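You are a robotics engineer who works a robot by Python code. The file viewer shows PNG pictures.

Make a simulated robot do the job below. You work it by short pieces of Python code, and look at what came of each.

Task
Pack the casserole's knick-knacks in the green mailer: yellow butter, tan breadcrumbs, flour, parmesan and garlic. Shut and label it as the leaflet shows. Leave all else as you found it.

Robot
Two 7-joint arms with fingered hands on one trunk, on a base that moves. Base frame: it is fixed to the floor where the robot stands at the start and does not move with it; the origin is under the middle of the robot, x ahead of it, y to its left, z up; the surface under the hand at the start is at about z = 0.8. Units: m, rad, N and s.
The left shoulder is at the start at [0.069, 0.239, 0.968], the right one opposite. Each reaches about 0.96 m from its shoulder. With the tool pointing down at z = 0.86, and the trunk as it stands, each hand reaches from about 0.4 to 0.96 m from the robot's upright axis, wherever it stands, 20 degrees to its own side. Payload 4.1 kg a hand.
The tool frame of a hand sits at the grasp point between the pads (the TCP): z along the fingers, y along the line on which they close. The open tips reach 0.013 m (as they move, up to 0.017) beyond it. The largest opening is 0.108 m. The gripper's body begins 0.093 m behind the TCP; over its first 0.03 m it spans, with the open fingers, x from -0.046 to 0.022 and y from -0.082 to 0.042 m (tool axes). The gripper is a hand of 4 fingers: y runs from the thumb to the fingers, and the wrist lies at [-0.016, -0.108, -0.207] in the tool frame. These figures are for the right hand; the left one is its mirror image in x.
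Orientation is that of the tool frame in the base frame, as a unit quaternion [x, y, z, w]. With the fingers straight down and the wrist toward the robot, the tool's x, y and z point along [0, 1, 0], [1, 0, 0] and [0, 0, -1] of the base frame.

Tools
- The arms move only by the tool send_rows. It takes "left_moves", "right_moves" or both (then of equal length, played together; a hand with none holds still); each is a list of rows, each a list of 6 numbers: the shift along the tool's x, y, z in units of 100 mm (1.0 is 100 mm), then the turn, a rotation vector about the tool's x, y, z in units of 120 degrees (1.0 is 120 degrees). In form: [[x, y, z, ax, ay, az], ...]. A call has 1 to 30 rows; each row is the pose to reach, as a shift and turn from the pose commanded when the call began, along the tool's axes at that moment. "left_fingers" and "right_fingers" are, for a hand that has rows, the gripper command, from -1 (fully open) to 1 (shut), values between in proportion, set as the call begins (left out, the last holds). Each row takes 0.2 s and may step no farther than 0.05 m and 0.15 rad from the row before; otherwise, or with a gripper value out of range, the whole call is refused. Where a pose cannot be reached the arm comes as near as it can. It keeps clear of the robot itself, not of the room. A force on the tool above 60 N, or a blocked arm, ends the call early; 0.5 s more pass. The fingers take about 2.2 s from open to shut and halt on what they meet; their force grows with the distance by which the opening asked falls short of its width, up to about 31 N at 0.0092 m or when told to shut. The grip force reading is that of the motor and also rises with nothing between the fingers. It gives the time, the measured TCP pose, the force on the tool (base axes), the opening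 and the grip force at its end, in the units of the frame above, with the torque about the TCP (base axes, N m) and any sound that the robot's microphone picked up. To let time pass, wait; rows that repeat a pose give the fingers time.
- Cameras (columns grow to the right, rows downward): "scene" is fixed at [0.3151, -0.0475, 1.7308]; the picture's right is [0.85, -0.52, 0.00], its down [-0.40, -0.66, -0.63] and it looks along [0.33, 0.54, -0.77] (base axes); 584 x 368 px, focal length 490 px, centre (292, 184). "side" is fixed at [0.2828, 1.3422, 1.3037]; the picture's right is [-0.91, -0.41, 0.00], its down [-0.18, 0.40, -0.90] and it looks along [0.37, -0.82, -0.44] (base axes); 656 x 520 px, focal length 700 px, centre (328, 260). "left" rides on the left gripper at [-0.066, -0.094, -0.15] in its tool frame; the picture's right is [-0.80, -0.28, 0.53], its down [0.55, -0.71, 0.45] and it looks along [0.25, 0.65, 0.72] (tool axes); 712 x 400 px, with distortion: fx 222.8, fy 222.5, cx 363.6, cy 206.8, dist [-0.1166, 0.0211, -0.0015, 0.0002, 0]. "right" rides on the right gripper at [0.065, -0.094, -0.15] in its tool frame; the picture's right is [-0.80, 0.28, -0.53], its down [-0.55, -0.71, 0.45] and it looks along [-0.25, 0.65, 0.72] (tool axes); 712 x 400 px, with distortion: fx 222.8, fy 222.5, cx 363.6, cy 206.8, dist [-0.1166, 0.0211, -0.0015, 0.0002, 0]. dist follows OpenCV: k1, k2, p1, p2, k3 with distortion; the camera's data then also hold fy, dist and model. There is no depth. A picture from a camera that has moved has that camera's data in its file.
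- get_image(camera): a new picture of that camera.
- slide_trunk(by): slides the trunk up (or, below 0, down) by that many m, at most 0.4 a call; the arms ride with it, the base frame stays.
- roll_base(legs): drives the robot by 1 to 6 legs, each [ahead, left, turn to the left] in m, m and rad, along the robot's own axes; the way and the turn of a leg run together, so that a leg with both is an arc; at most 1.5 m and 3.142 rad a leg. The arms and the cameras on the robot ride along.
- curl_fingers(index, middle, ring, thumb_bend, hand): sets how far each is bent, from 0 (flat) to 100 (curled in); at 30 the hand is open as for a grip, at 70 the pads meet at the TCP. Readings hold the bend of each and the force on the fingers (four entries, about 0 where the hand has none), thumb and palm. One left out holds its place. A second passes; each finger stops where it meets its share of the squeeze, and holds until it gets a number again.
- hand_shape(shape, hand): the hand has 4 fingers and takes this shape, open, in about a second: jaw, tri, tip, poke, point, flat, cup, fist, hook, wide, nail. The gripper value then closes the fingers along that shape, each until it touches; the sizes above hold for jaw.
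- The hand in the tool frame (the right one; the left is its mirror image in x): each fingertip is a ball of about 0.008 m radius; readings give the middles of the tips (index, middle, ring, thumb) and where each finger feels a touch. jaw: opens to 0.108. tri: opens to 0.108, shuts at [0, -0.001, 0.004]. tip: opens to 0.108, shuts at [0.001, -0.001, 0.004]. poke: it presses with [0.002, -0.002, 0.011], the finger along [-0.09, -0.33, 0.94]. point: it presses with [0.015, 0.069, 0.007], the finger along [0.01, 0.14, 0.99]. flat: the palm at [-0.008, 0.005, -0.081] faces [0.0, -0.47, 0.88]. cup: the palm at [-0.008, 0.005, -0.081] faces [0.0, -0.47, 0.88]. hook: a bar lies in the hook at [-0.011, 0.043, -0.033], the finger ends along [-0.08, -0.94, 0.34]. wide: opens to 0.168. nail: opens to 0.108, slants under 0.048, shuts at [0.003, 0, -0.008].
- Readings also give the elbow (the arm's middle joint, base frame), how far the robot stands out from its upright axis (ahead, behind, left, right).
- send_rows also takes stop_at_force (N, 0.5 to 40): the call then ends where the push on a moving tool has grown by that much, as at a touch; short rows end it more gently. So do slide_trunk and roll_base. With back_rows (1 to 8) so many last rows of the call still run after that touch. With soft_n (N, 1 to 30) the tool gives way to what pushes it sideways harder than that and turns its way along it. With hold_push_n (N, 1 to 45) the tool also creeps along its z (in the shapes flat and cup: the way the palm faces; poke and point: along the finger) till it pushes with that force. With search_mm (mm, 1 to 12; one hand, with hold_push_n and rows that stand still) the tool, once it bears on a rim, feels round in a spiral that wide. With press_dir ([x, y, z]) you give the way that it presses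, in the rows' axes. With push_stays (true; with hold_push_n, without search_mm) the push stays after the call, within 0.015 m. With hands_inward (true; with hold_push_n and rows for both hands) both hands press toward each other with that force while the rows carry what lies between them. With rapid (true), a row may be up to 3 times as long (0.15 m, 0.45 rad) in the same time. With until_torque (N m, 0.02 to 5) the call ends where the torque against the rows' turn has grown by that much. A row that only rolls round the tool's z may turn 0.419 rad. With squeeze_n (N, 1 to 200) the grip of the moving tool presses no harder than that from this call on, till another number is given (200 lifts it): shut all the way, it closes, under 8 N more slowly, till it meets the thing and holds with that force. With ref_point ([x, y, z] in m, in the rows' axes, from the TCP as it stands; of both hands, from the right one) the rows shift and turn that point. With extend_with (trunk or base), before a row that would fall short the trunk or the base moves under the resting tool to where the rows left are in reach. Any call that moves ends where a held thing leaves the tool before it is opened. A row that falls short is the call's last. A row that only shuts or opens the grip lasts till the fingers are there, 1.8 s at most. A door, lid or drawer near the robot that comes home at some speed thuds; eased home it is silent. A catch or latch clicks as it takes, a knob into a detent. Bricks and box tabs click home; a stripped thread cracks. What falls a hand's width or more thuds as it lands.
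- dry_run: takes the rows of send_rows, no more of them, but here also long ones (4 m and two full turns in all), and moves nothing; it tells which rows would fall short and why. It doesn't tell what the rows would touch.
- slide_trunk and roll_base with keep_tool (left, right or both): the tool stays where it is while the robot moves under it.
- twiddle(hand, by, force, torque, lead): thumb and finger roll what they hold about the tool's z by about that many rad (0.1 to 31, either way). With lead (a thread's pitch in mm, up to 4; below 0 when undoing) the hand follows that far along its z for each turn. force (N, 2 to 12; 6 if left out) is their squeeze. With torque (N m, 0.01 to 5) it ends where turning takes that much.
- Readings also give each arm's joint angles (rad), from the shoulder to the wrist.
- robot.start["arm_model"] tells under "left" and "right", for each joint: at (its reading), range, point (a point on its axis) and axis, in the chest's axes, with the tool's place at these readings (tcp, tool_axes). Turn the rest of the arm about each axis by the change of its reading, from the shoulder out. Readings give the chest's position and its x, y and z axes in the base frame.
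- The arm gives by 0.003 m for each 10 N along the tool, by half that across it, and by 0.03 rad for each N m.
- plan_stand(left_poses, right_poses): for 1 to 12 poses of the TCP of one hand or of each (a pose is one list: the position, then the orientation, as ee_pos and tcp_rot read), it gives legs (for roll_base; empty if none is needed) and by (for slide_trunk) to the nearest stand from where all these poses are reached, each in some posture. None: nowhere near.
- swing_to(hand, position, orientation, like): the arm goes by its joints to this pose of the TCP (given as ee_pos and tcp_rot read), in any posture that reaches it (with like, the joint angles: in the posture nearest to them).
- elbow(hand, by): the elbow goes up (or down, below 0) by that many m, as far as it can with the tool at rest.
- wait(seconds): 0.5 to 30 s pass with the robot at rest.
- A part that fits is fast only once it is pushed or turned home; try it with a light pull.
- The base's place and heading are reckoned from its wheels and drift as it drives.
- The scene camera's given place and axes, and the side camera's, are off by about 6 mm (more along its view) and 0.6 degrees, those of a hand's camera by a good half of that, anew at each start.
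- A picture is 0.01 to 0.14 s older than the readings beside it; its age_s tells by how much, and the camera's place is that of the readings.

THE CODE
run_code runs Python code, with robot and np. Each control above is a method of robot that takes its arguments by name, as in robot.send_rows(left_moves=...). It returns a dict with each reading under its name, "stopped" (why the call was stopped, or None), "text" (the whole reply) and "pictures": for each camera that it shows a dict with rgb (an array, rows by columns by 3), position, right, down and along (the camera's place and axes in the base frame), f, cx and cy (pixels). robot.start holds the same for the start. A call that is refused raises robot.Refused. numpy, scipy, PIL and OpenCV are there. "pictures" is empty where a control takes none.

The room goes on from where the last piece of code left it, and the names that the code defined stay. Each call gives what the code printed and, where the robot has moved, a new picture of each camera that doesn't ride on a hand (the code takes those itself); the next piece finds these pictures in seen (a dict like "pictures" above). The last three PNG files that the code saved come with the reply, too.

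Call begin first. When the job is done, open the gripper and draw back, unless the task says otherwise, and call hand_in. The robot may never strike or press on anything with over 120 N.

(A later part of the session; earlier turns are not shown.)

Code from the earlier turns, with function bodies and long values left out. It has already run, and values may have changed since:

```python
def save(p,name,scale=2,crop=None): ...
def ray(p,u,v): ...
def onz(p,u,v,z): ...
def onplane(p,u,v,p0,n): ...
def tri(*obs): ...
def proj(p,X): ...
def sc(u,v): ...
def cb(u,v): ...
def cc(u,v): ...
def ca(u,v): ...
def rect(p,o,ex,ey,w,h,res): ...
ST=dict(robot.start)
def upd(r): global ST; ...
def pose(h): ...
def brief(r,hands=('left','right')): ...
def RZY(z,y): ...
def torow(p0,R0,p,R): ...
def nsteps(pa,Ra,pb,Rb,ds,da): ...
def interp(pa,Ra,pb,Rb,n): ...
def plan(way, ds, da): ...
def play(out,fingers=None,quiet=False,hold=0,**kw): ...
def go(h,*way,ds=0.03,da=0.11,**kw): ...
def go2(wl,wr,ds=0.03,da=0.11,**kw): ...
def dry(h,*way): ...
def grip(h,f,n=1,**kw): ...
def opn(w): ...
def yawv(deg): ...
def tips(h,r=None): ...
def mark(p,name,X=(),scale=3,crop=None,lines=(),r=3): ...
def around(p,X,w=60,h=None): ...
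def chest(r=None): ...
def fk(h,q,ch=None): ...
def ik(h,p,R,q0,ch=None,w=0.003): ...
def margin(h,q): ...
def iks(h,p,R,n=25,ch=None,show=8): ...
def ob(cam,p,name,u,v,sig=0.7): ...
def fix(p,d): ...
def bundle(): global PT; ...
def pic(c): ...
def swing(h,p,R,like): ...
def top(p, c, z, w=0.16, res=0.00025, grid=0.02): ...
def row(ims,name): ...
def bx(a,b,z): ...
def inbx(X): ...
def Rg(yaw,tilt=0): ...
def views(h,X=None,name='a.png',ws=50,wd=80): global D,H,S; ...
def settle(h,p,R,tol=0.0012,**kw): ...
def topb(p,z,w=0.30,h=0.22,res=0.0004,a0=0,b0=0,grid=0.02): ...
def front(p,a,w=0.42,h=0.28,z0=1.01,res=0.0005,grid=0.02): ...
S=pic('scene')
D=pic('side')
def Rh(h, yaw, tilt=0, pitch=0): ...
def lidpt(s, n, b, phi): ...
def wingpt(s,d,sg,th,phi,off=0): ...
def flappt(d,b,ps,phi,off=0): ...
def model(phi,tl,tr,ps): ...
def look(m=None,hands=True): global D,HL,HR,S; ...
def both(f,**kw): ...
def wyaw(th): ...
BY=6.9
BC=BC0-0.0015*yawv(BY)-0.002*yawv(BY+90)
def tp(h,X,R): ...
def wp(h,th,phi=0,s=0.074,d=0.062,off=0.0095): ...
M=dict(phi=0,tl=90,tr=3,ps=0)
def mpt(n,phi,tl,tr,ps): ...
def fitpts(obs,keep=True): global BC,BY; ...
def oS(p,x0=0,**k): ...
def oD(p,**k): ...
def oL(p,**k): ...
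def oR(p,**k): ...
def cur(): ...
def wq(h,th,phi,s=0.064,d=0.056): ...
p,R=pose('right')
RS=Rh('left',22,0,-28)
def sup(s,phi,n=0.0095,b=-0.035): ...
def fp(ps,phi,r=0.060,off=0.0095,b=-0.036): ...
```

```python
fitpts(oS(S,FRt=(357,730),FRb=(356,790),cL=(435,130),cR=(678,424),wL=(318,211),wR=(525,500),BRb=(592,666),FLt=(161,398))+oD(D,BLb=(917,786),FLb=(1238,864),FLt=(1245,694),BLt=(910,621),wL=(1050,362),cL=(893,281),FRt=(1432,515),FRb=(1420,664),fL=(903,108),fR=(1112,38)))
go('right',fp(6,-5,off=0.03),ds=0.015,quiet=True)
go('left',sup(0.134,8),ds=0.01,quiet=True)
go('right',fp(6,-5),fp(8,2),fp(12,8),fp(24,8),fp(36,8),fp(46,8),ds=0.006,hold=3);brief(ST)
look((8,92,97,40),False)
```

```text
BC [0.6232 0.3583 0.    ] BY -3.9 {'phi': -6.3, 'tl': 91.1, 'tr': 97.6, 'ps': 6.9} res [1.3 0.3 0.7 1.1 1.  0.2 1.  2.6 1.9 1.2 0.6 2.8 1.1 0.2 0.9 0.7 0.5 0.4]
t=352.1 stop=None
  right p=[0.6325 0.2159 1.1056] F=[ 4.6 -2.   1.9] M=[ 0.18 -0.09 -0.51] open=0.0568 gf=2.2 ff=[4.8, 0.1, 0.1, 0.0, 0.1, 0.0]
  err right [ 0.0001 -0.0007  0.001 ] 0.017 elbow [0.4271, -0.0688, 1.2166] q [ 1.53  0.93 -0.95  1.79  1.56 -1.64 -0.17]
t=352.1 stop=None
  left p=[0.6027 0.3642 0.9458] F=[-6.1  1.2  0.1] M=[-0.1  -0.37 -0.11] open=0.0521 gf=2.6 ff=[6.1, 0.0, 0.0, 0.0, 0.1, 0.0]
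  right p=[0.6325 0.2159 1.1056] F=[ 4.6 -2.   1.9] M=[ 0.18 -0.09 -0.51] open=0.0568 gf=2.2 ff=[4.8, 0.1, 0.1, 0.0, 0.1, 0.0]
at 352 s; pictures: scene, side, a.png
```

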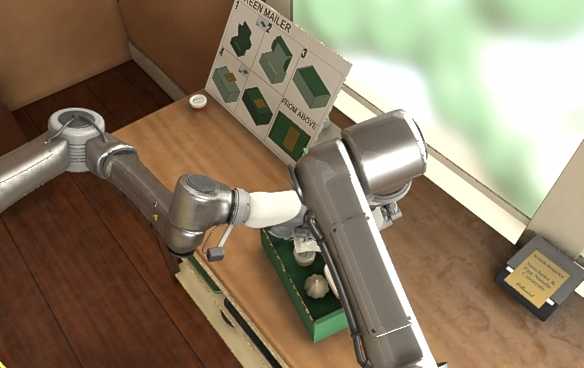

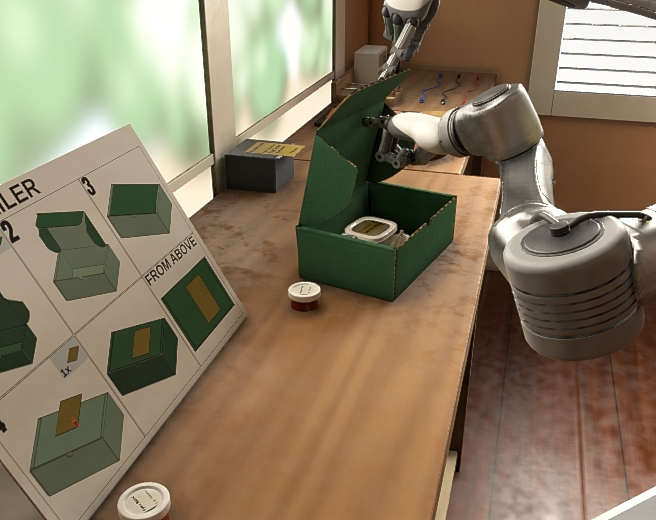

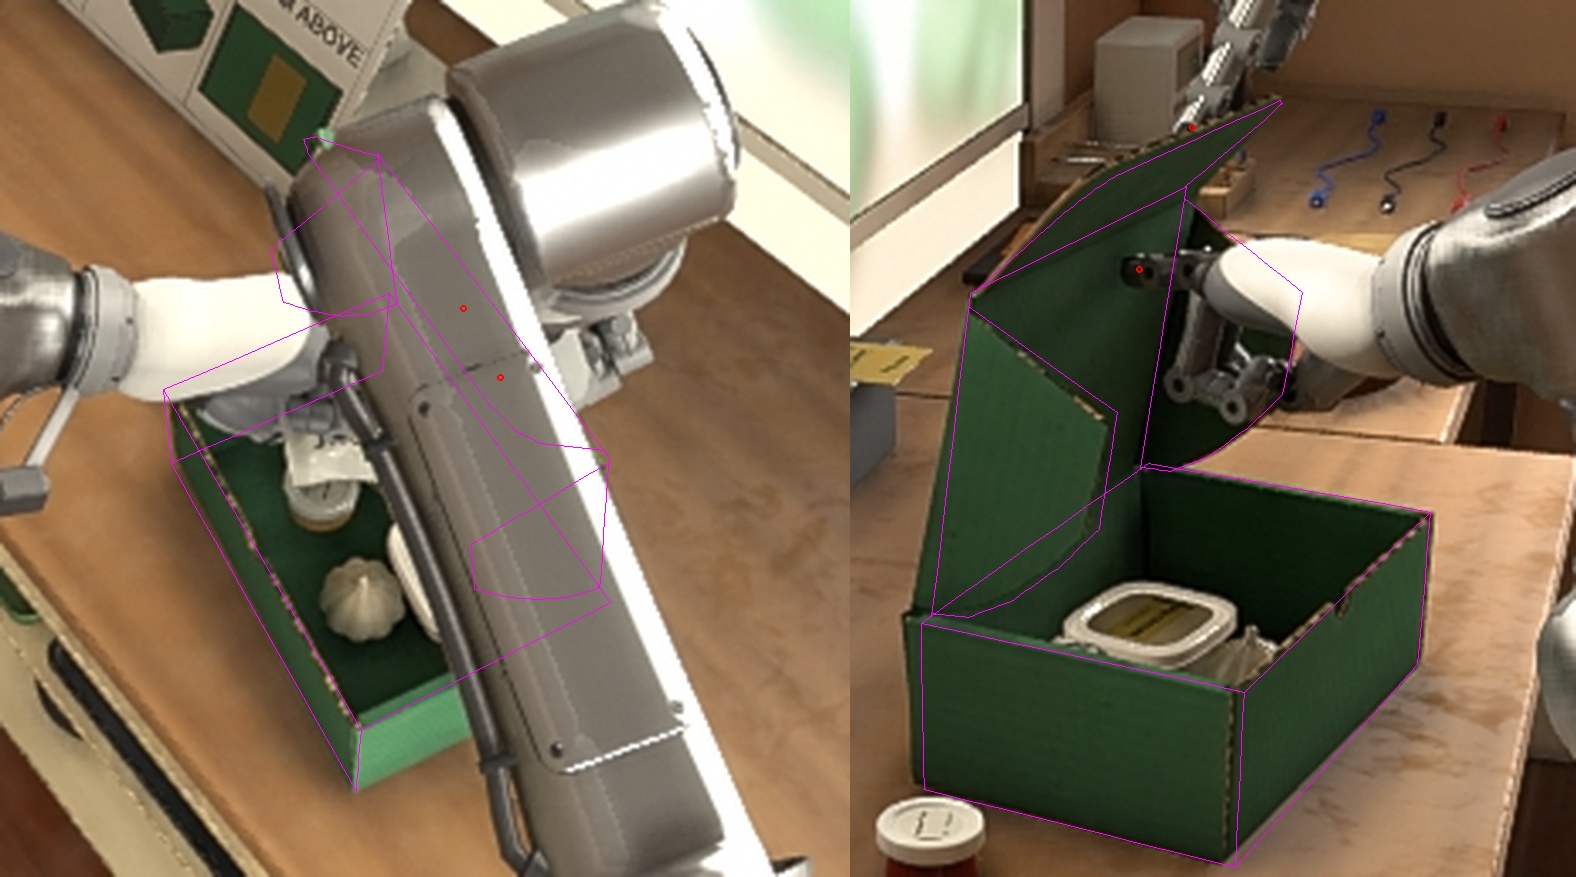

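```python
BC=BC+0.003*yawv(BY);BY=-4.6
go2([sup(0.134,9.5),sup(0.132,9.5),sup(0.130,9.5)],[fp(56,9.5),fp(68,9.5),fp(82,9.5)],ds=0.006,hold=3)
look((9.5,92,97,78))
```

```text
t=355.2 stop=None
  left p=[0.6067 0.3639 0.9393] F=[-3.6 -0.5 -0.2] M=[ 0.04 -0.22 -0.15] open=0.0520 gf=2.0 ff=[2.5, 0.1, 0.1, 0.0, 0.1, 0.4]
  right p=[0.5947 0.2211 1.0684] F=[1.5 0.6 4.5] M=[ 0.46 -0.11 -0.17] open=0.0580 gf=1.7 ff=[4.0, 0.0, 0.1, 0.1, 0.0, 0.0]
  err left [ 0.0014 -0.0005 -0.0004] 0.009 elbow [0.3028, 0.7696, 1.0208] q [ 1.04  0.75 -1.2   2.08  0.2  -1.    1.23]
  err right [-0.0014  0.0012 -0.0006] 0.021 elbow [0.423, -0.0829, 1.2019] q [ 1.47  0.95 -0.98  1.97  1.49 -1.63  0.1 ]
at 355 s; pictures: scene, side, a.png, b.png, c.png
```

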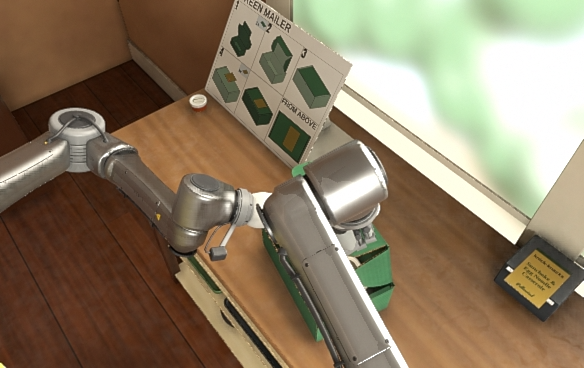

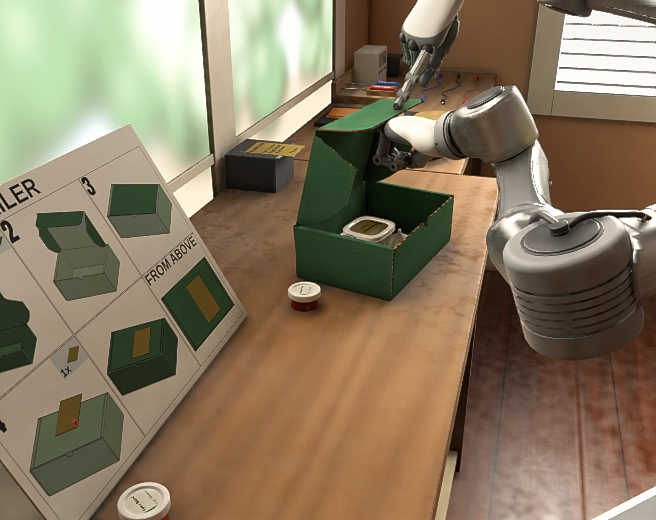

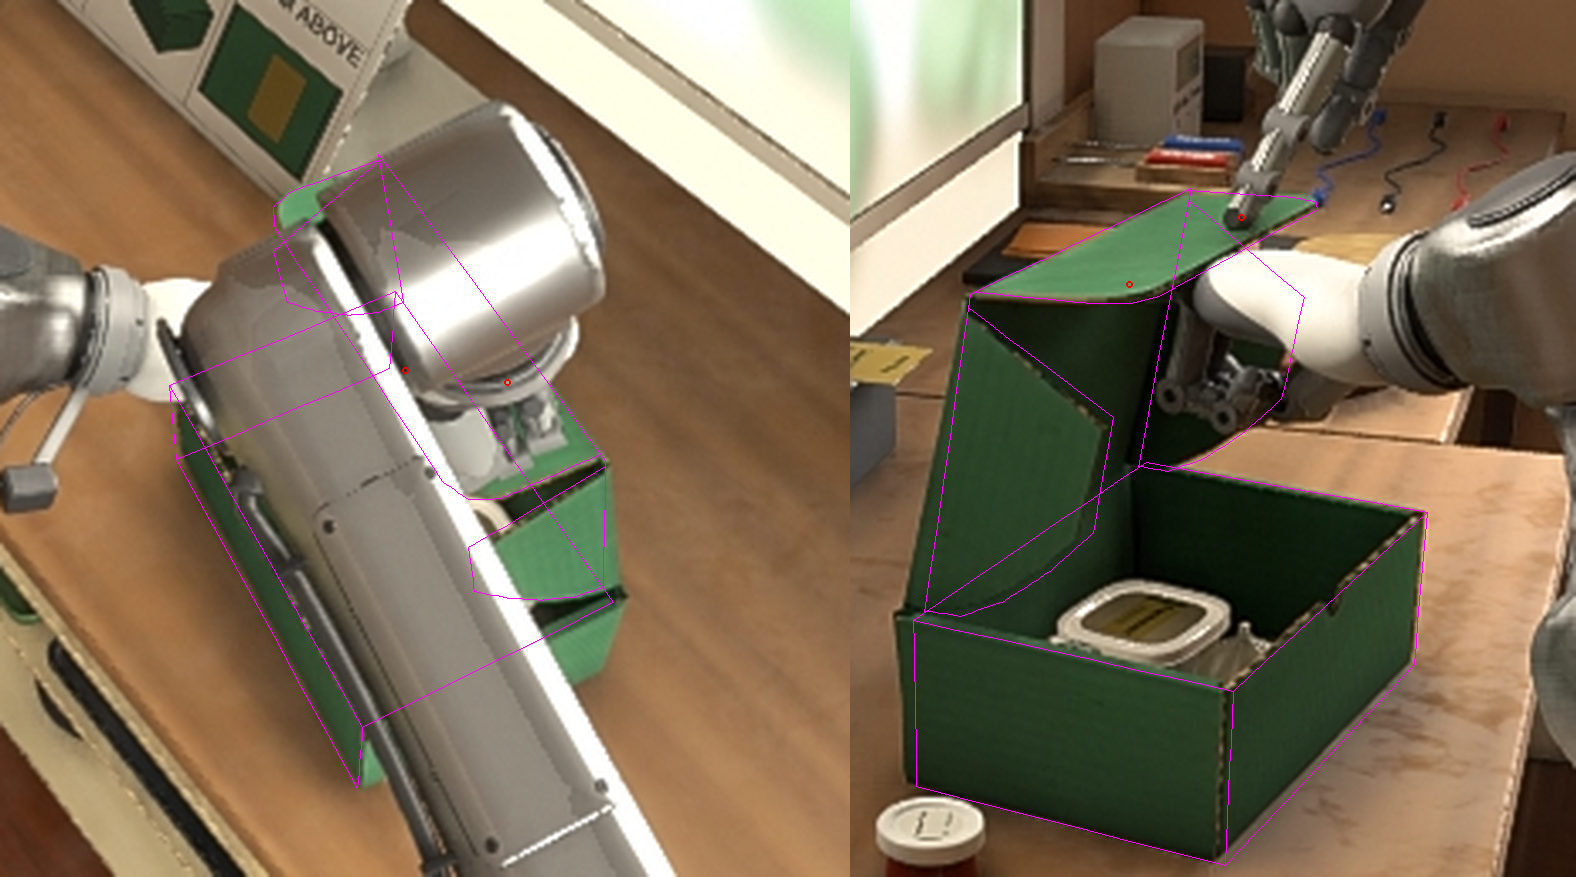

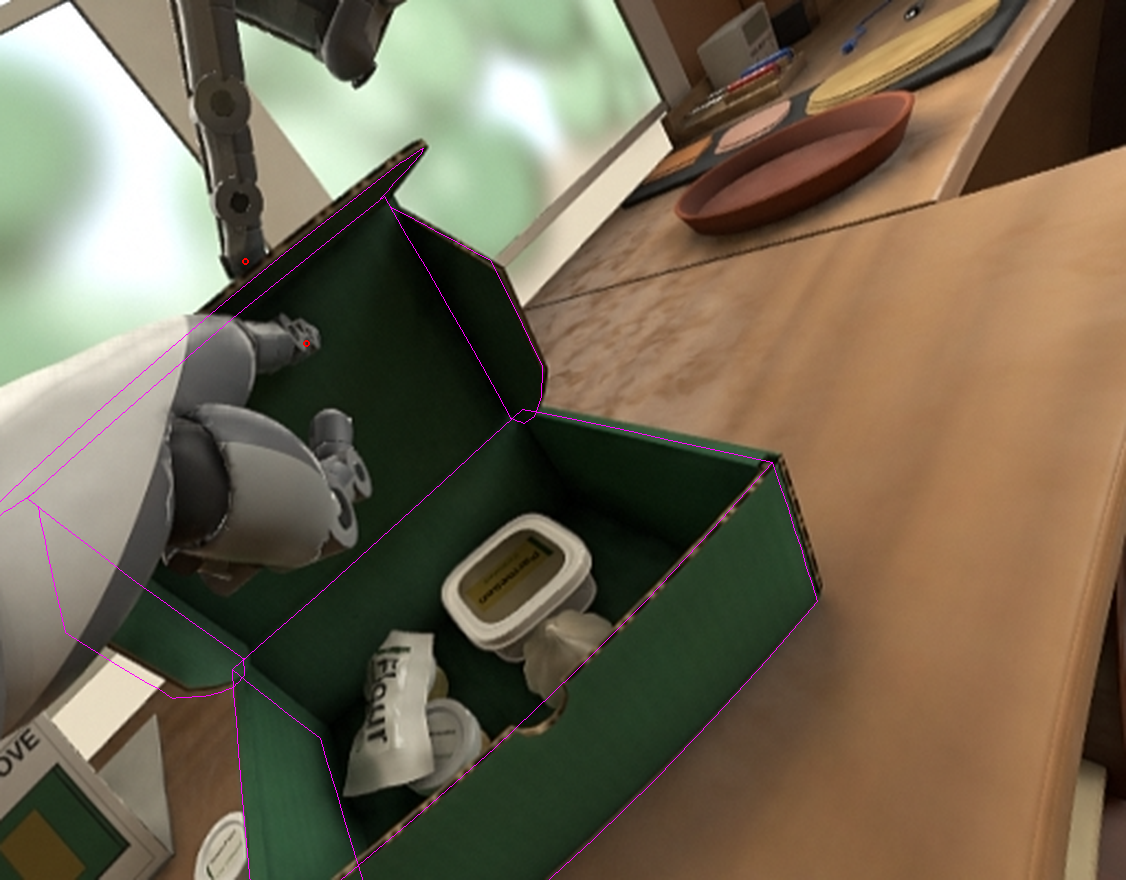

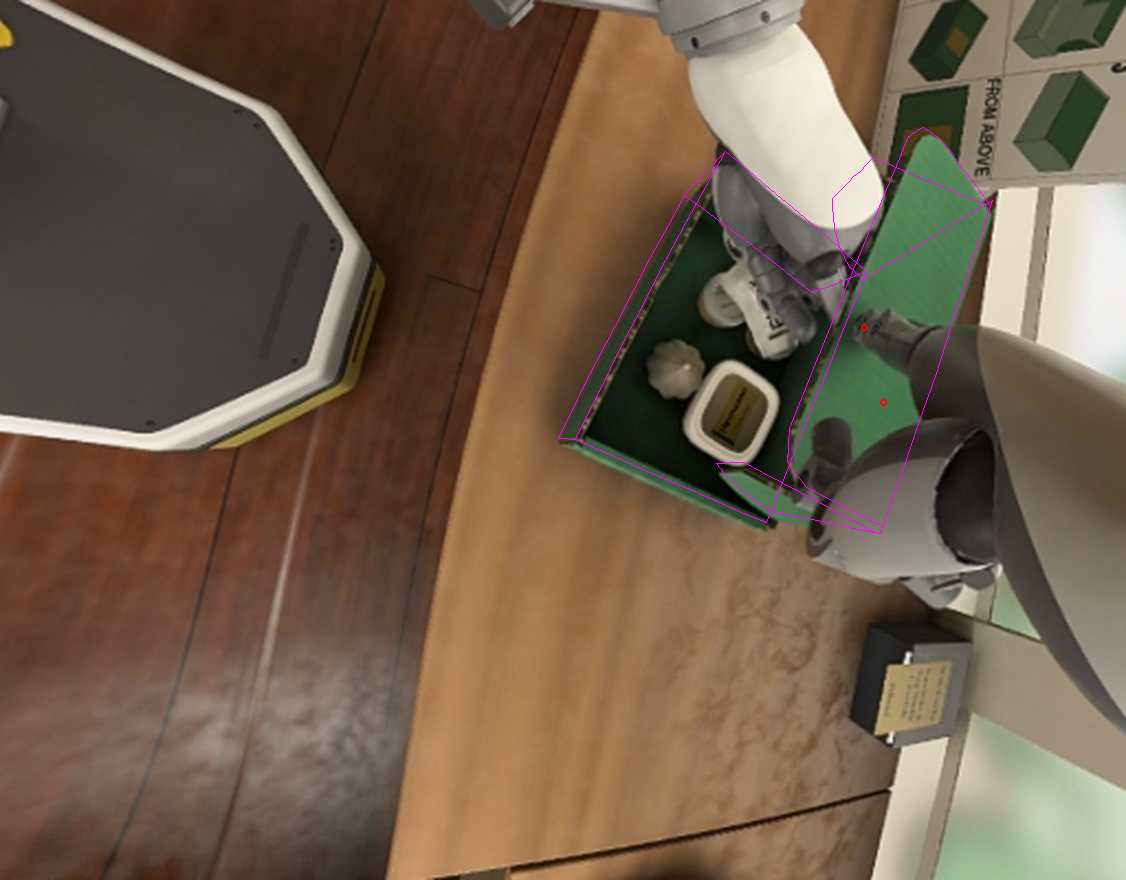

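```python
BC=BC+0.004*yawv(BY)
go2([sup(0.118,11),sup(0.105,11),sup(0.095,11),sup(0.088,11)],[fp(84,11),fp(95,11),fp(105,11),fp(114,11)],ds=0.005,hold=3)
look((11,92,97,110))
```

```text
t=355.9 stop=stopped in row 2 (left hand): the held thing left the tool; the commanded pose is now the measured one
  left p=[0.6059 0.3639 0.9388] F=[-0.8  0.7 -1.1] M=[-0.01  0.   -0.01] open=0.0555 gf=0.1 ff=[0.4, 0.0, 0.0, 0.1, 0.1, 0.1]
  right p=[0.5941 0.2224 1.0698] F=[-0.1  1.2  2.5] M=[ 0.33 -0.07  0.05] open=0.0555 gf=1.5 ff=[3.0, 0.0, 0.1, 0.0, 0.1, 0.0]
  err left [-0.008   0.0002  0.0412] 0.011 elbow [0.3054, 0.7687, 1.0226] q [ 1.04  0.75 -1.2   2.08  0.21 -1.    1.23]
  err right [0.0003 0.001  0.0361] 0.094 elbow [0.4219, -0.0836, 1.199] q [ 1.47  0.96 -0.97  1.97  1.49 -1.62  0.1 ]
at 356 s; pictures: scene, side, a.png, b.png, c.png
```

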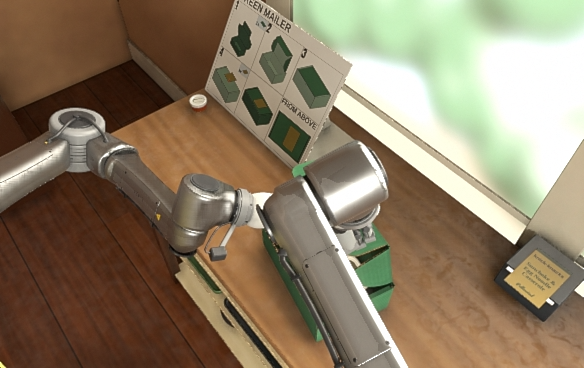

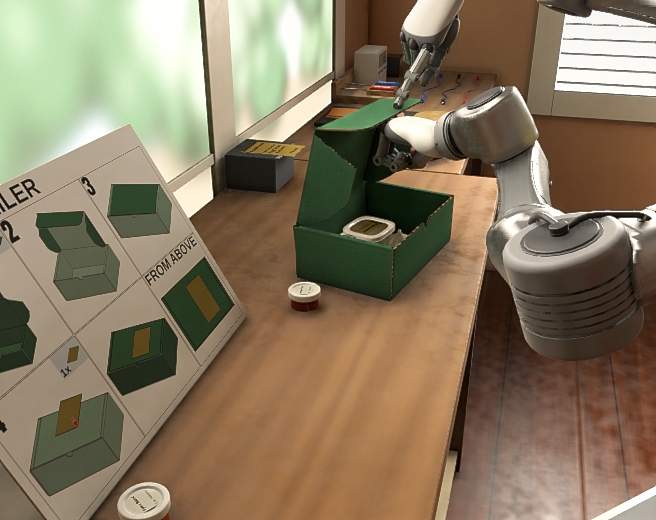

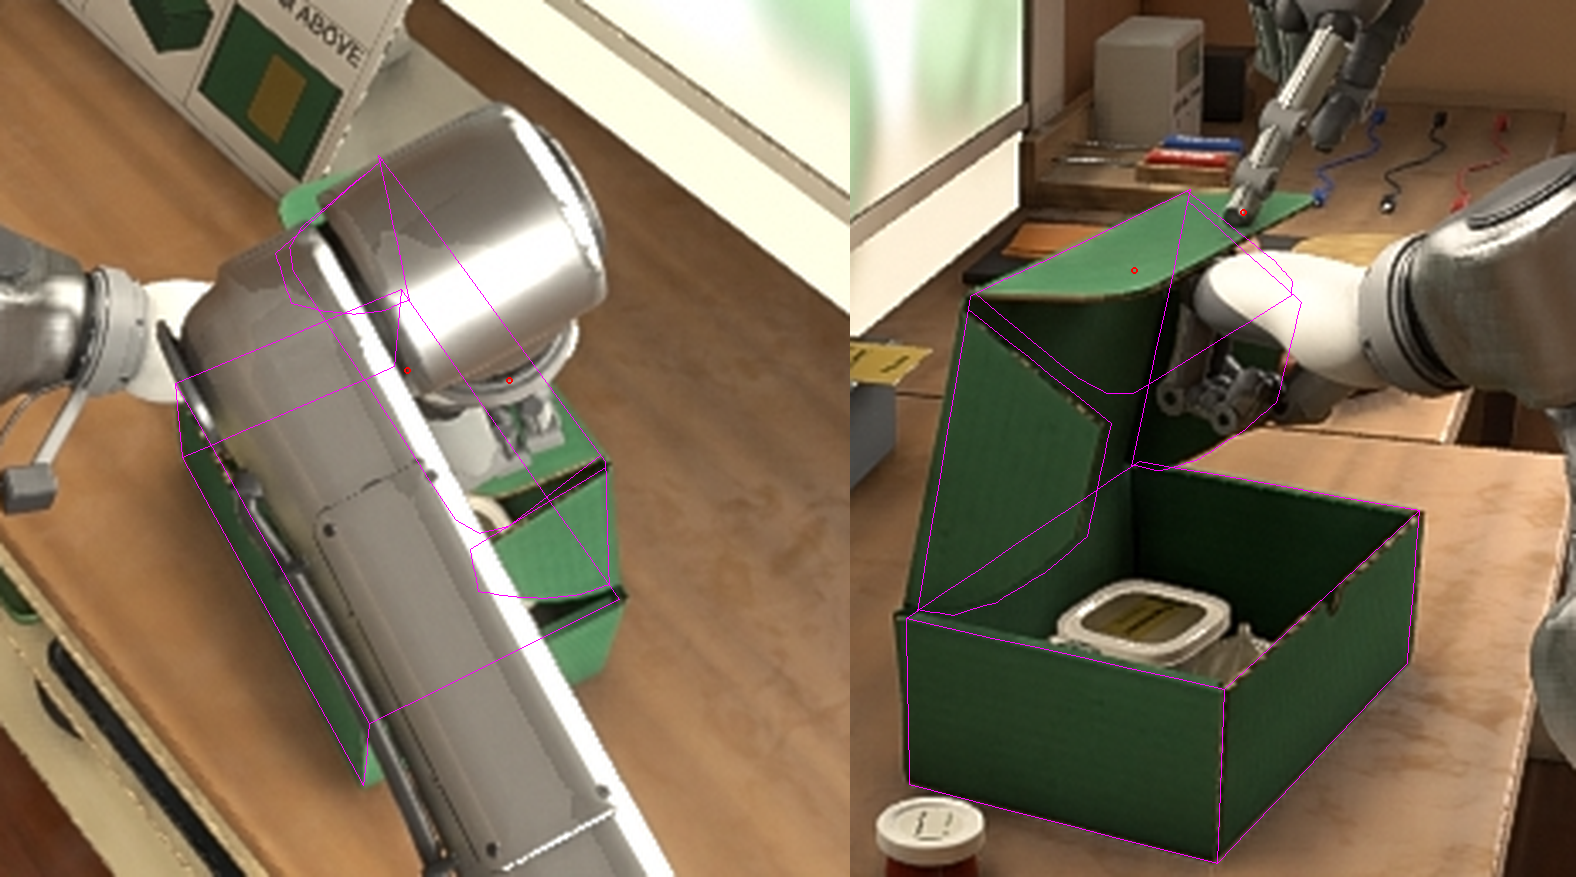

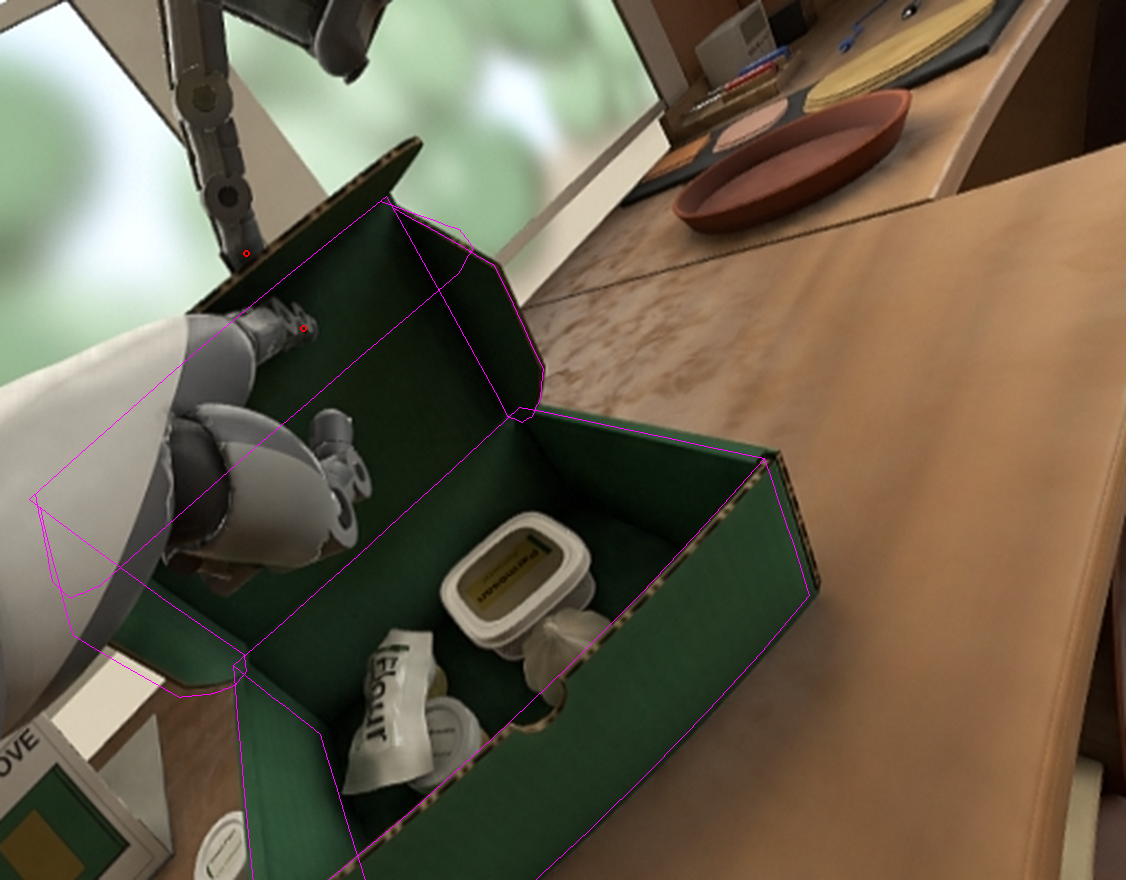

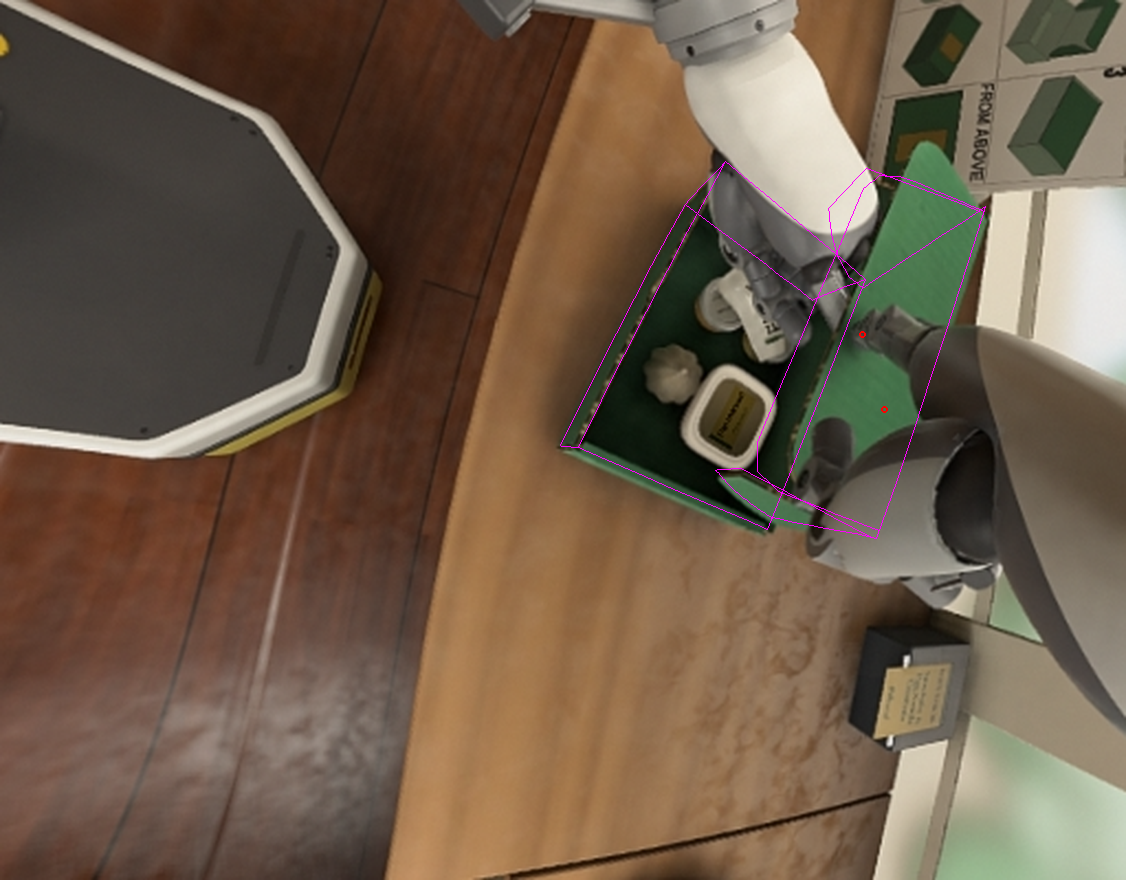

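```python
BC=BC-0.002*yawv(BY+90)-0.001*yawv(BY)
go2([sup(0.115,11),sup(0.103,11),sup(0.094,11),sup(0.087,11)],[fp(84,11),fp(95,11),fp(105,11),fp(114,11)],ds=0.005,hold=3)
look((11,92,97,110))
```

```text
t=359.9 stop=None
  left p=[0.6138 0.3621 0.897 ] F=[-0.6  0.5 -0.2] M=[ 0.03 -0.03 -0.01] open=0.0550 gf=0.0 ff=[0.0, 0.0, 0.0, 0.1, 0.0, 0.1]
  right p=[0.5933 0.2185 1.0345] F=[-0.5  0.5  3.1] M=[ 0.28 -0.08  0.06] open=0.0557 gf=1.1 ff=[2.4, 0.0, 0.0, 0.0, 0.0, 0.0]
  err left [0.0008 0.0003 0.0004] 0.009 elbow [0.2967, 0.7596, 0.9936] q [ 0.97  0.7  -1.21  2.01  0.12 -0.95  1.22]
  err right [ 0.0007 -0.001   0.0008] 0.011 elbow [0.4228, -0.0861, 1.18] q [ 1.42  0.94 -1.01  2.    1.42 -1.62  0.19]
at 360 s; pictures: scene, side, a.png, b.png, c.png
```

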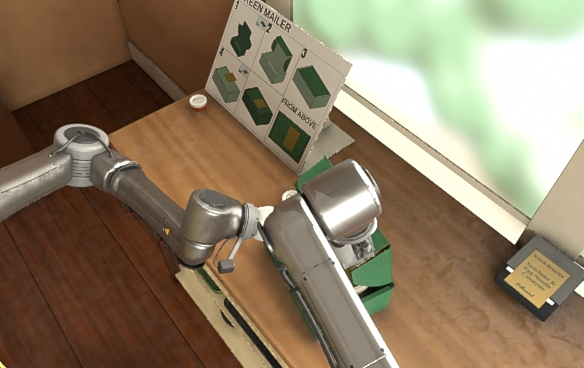

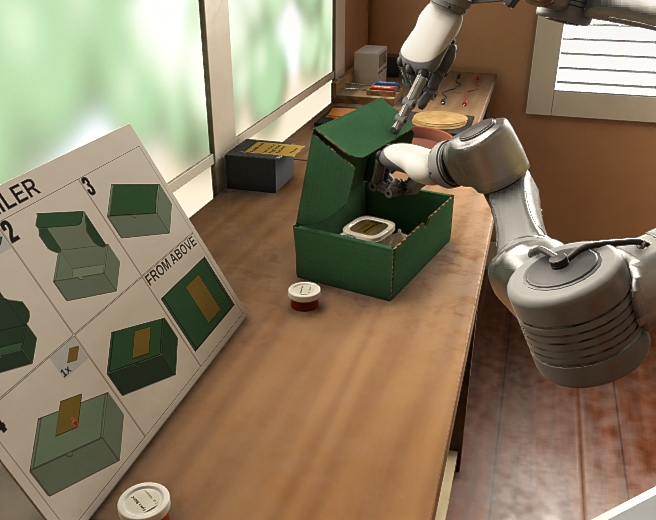

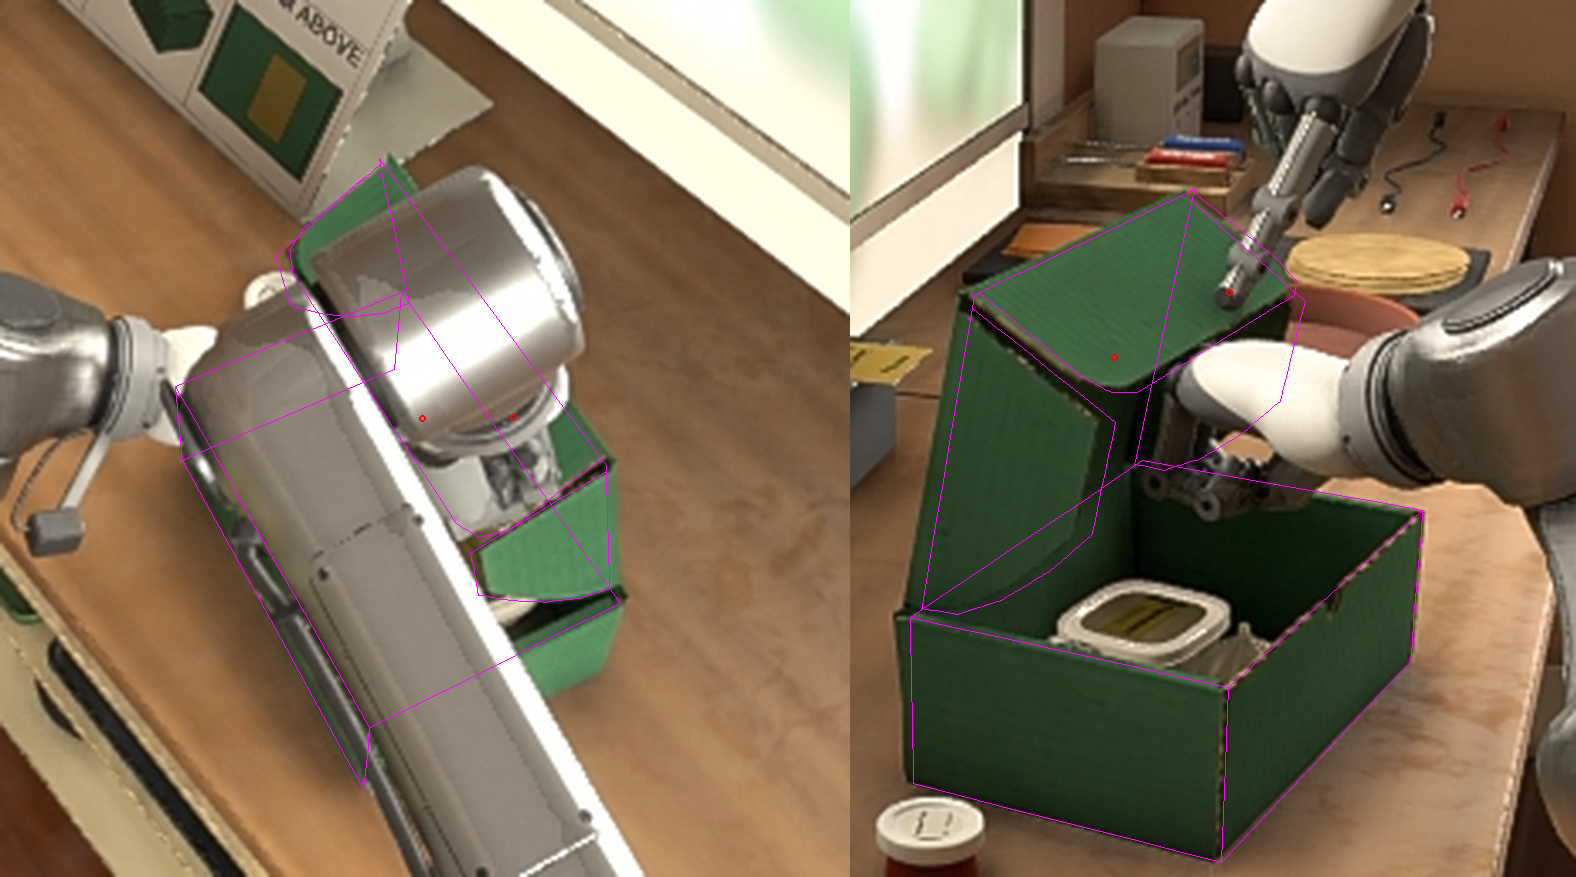

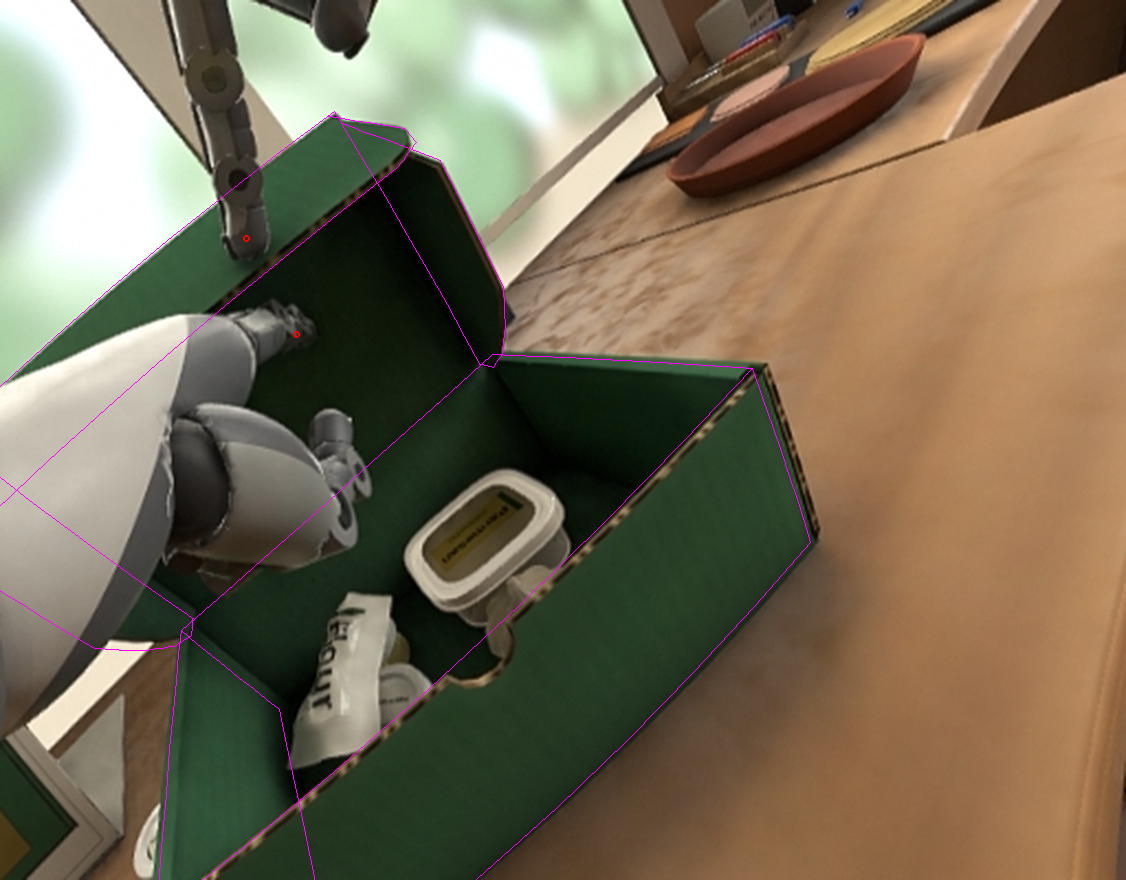

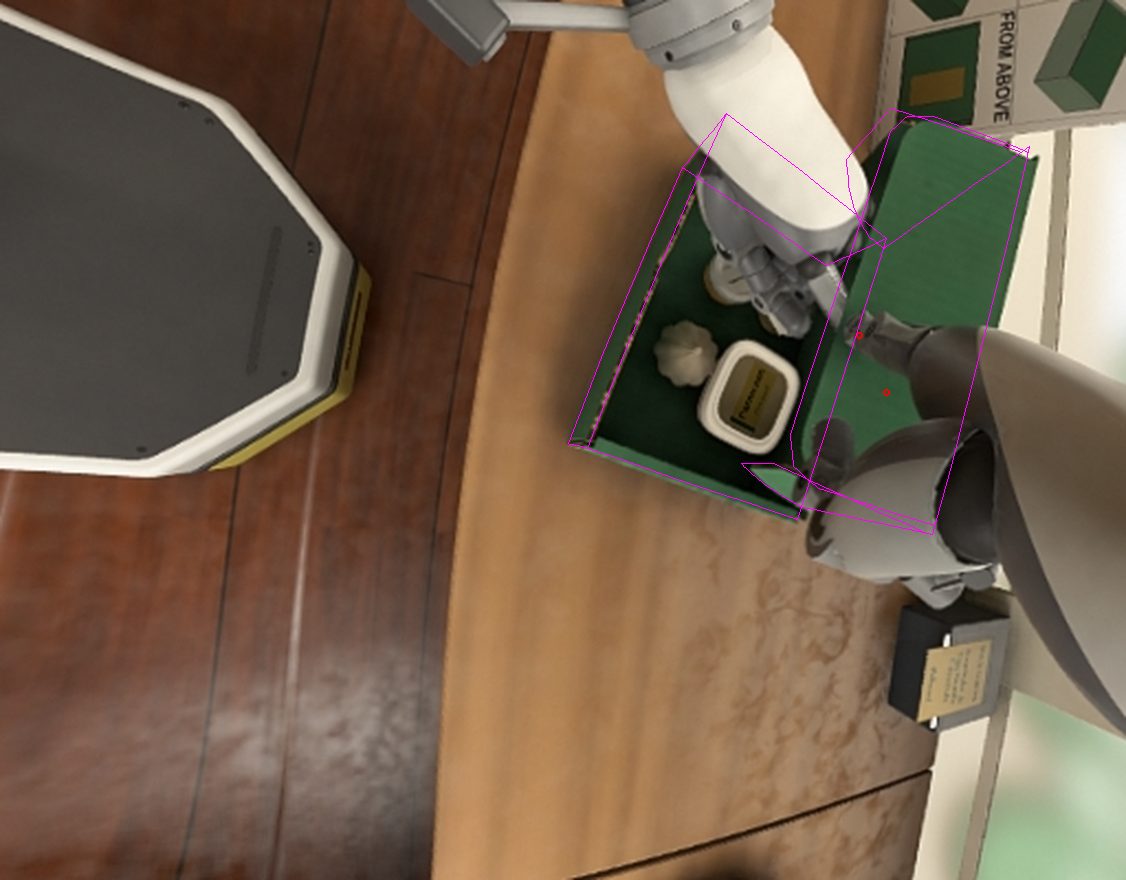

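```python
p,R=pose('left')
go('left',(p-0.05*yawv(BY)+[0,0,-0.002],R),(p-0.09*yawv(BY)+[0,0,0.012],R),ds=0.012,quiet=True)
print(inbx(tips('left')[0]),ST['stopped'])
go('left',tp('left',bx(-0.06,0.06,1.0),Rh('left',30,0,-20)),tp('left',bx(-0.06,0.17,1.03),Rh('left',55,10,0)),ds=0.02)
def lp(phi,s=0.135,b=0.07,off=0.0095): return tp('left',lidpt(s,-off,b,phi),Rh('left',float(np.interp(phi,[10,40,90],[90,85,75])),15,float(np.interp(phi,[10,60],[10,20]))))
dry('left',lp(10,b=0.16,off=0.025),lp(10,off=0.025),lp(10),lp(40),lp(65),lp(90))
brief(ST)
look((10,92,97,111),False)
```

```text
[-0.0345 -0.0371  0.9811] None
t=366.9 stop=None
  left p=[0.5426 0.6305 1.0057] F=[0.7 0.  0.1] M=[-0.02  0.03  0.01] open=0.0550 gf=0.0 ff=[0.0, 0.0, 0.1, 0.0, 0.1, 0.1]
  err left [-0.0029  0.0023 -0.0005] 0.002 elbow [0.1704, 0.8835, 1.2477] q [ 1.52  1.42 -1.41  2.06  1.79 -0.78 -0.29]
every row is in reach
left fingertips at the last pose, as now bent (base frame): [[0.58, 0.429, 0.895], [0.568, 0.522, 0.967], [0.581, 0.524, 0.98], [0.563, 0.492, 0.919]]
t=366.9 stop=None
  left p=[0.5426 0.6305 1.0057] F=[0.7 0.  0.1] M=[-0.02  0.03  0.01] open=0.0550 gf=0.0 ff=[0.0, 0.0, 0.1, 0.0, 0.1, 0.1]
  right p=[0.5934 0.2185 1.0316] F=[-0.8 -0.2  0.5] M=[0.01 0.07 0.03] open=0.0533 gf=0.0 ff=[0.0, 0.0, 0.0, 0.0, 0.1, 0.1]
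at 367 s; pictures: scene, side, a.png
```

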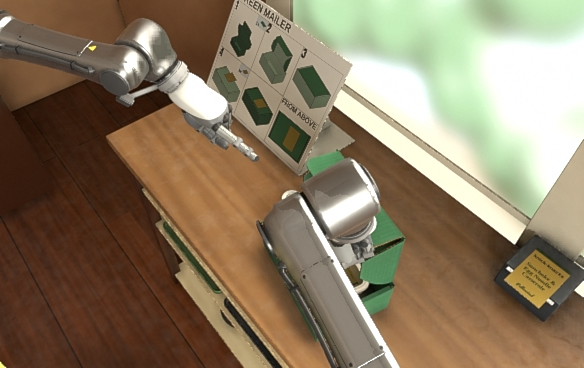

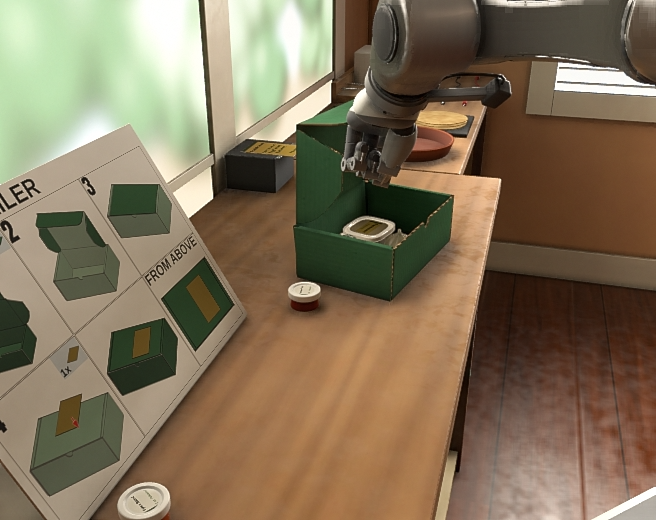

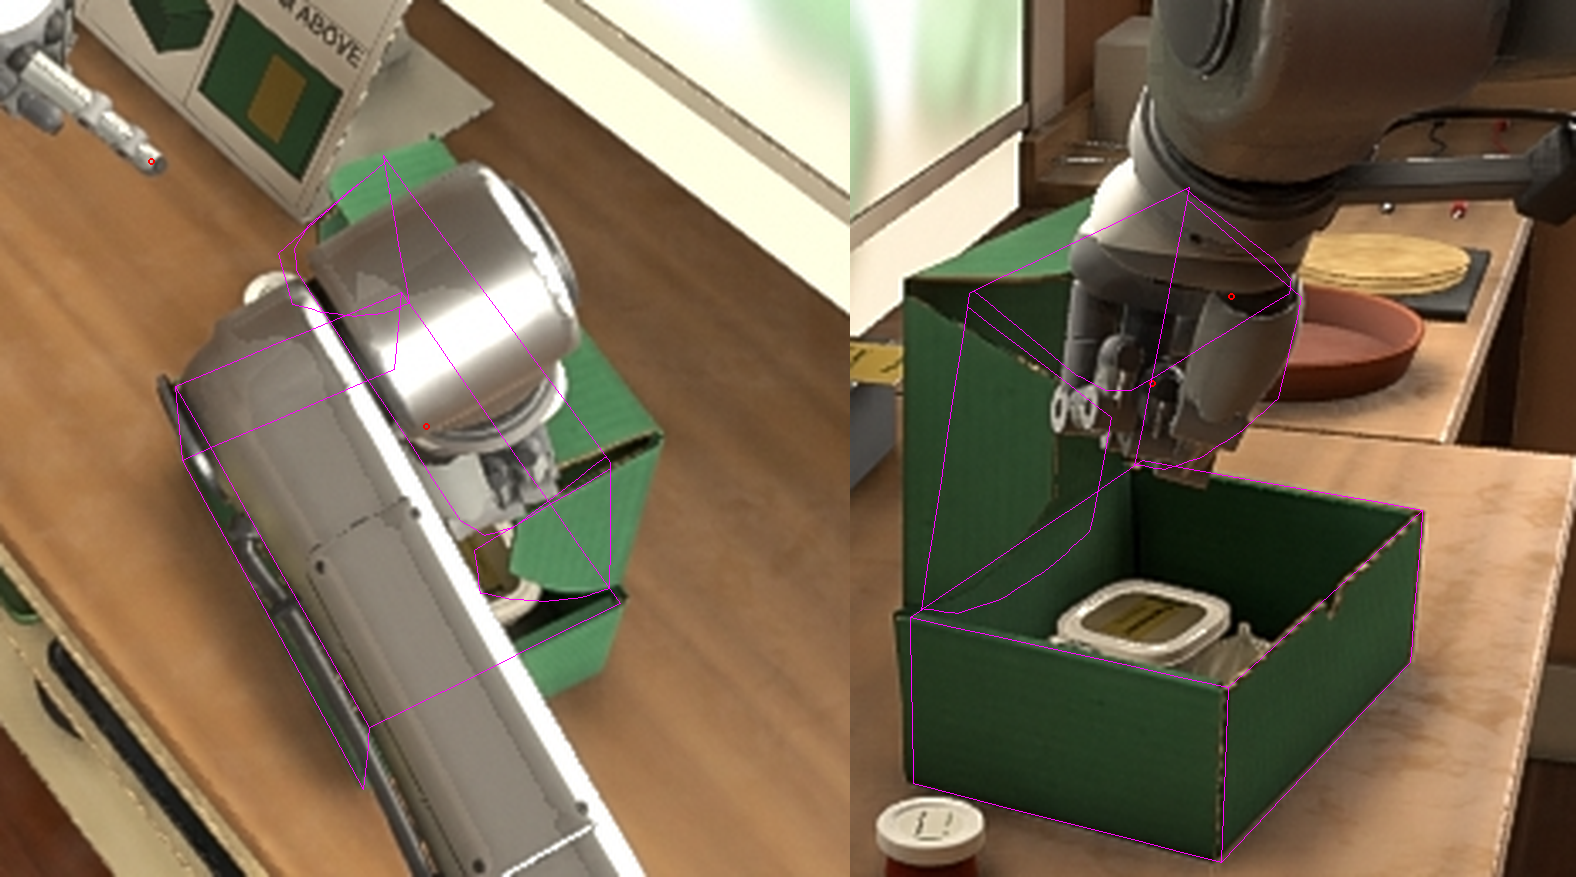

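```python
p,R=pose('right')
go('right',(p-0.02*yawv(BY),R),(p-0.03*yawv(BY)-0.06*yawv(BY+90),R),tp('right',bx(-0.07,-0.18,1.0),Rh('right',55,10,0)),ds=0.015)
M.update(phi=-2,ps=85);look(cur())
```

```text
t=371.1 stop=None
  right p=[0.4925 0.0886 0.9767] F=[0.2 0.4 0. ] M=[-0.03 -0.03 -0.01] open=0.0534 gf=0.2 ff=[0.0, 0.0, 0.0, 0.0, 0.0, 0.1]
  err right [ 0.0003 -0.0026  0.0005] 0.008 elbow [0.2714, -0.1982, 0.9518] q [ 0.46  0.94 -0.06  2.52  1.16 -1.72  0.27]
at 371 s; pictures: scene, side, a.png, b.png, c.png
```

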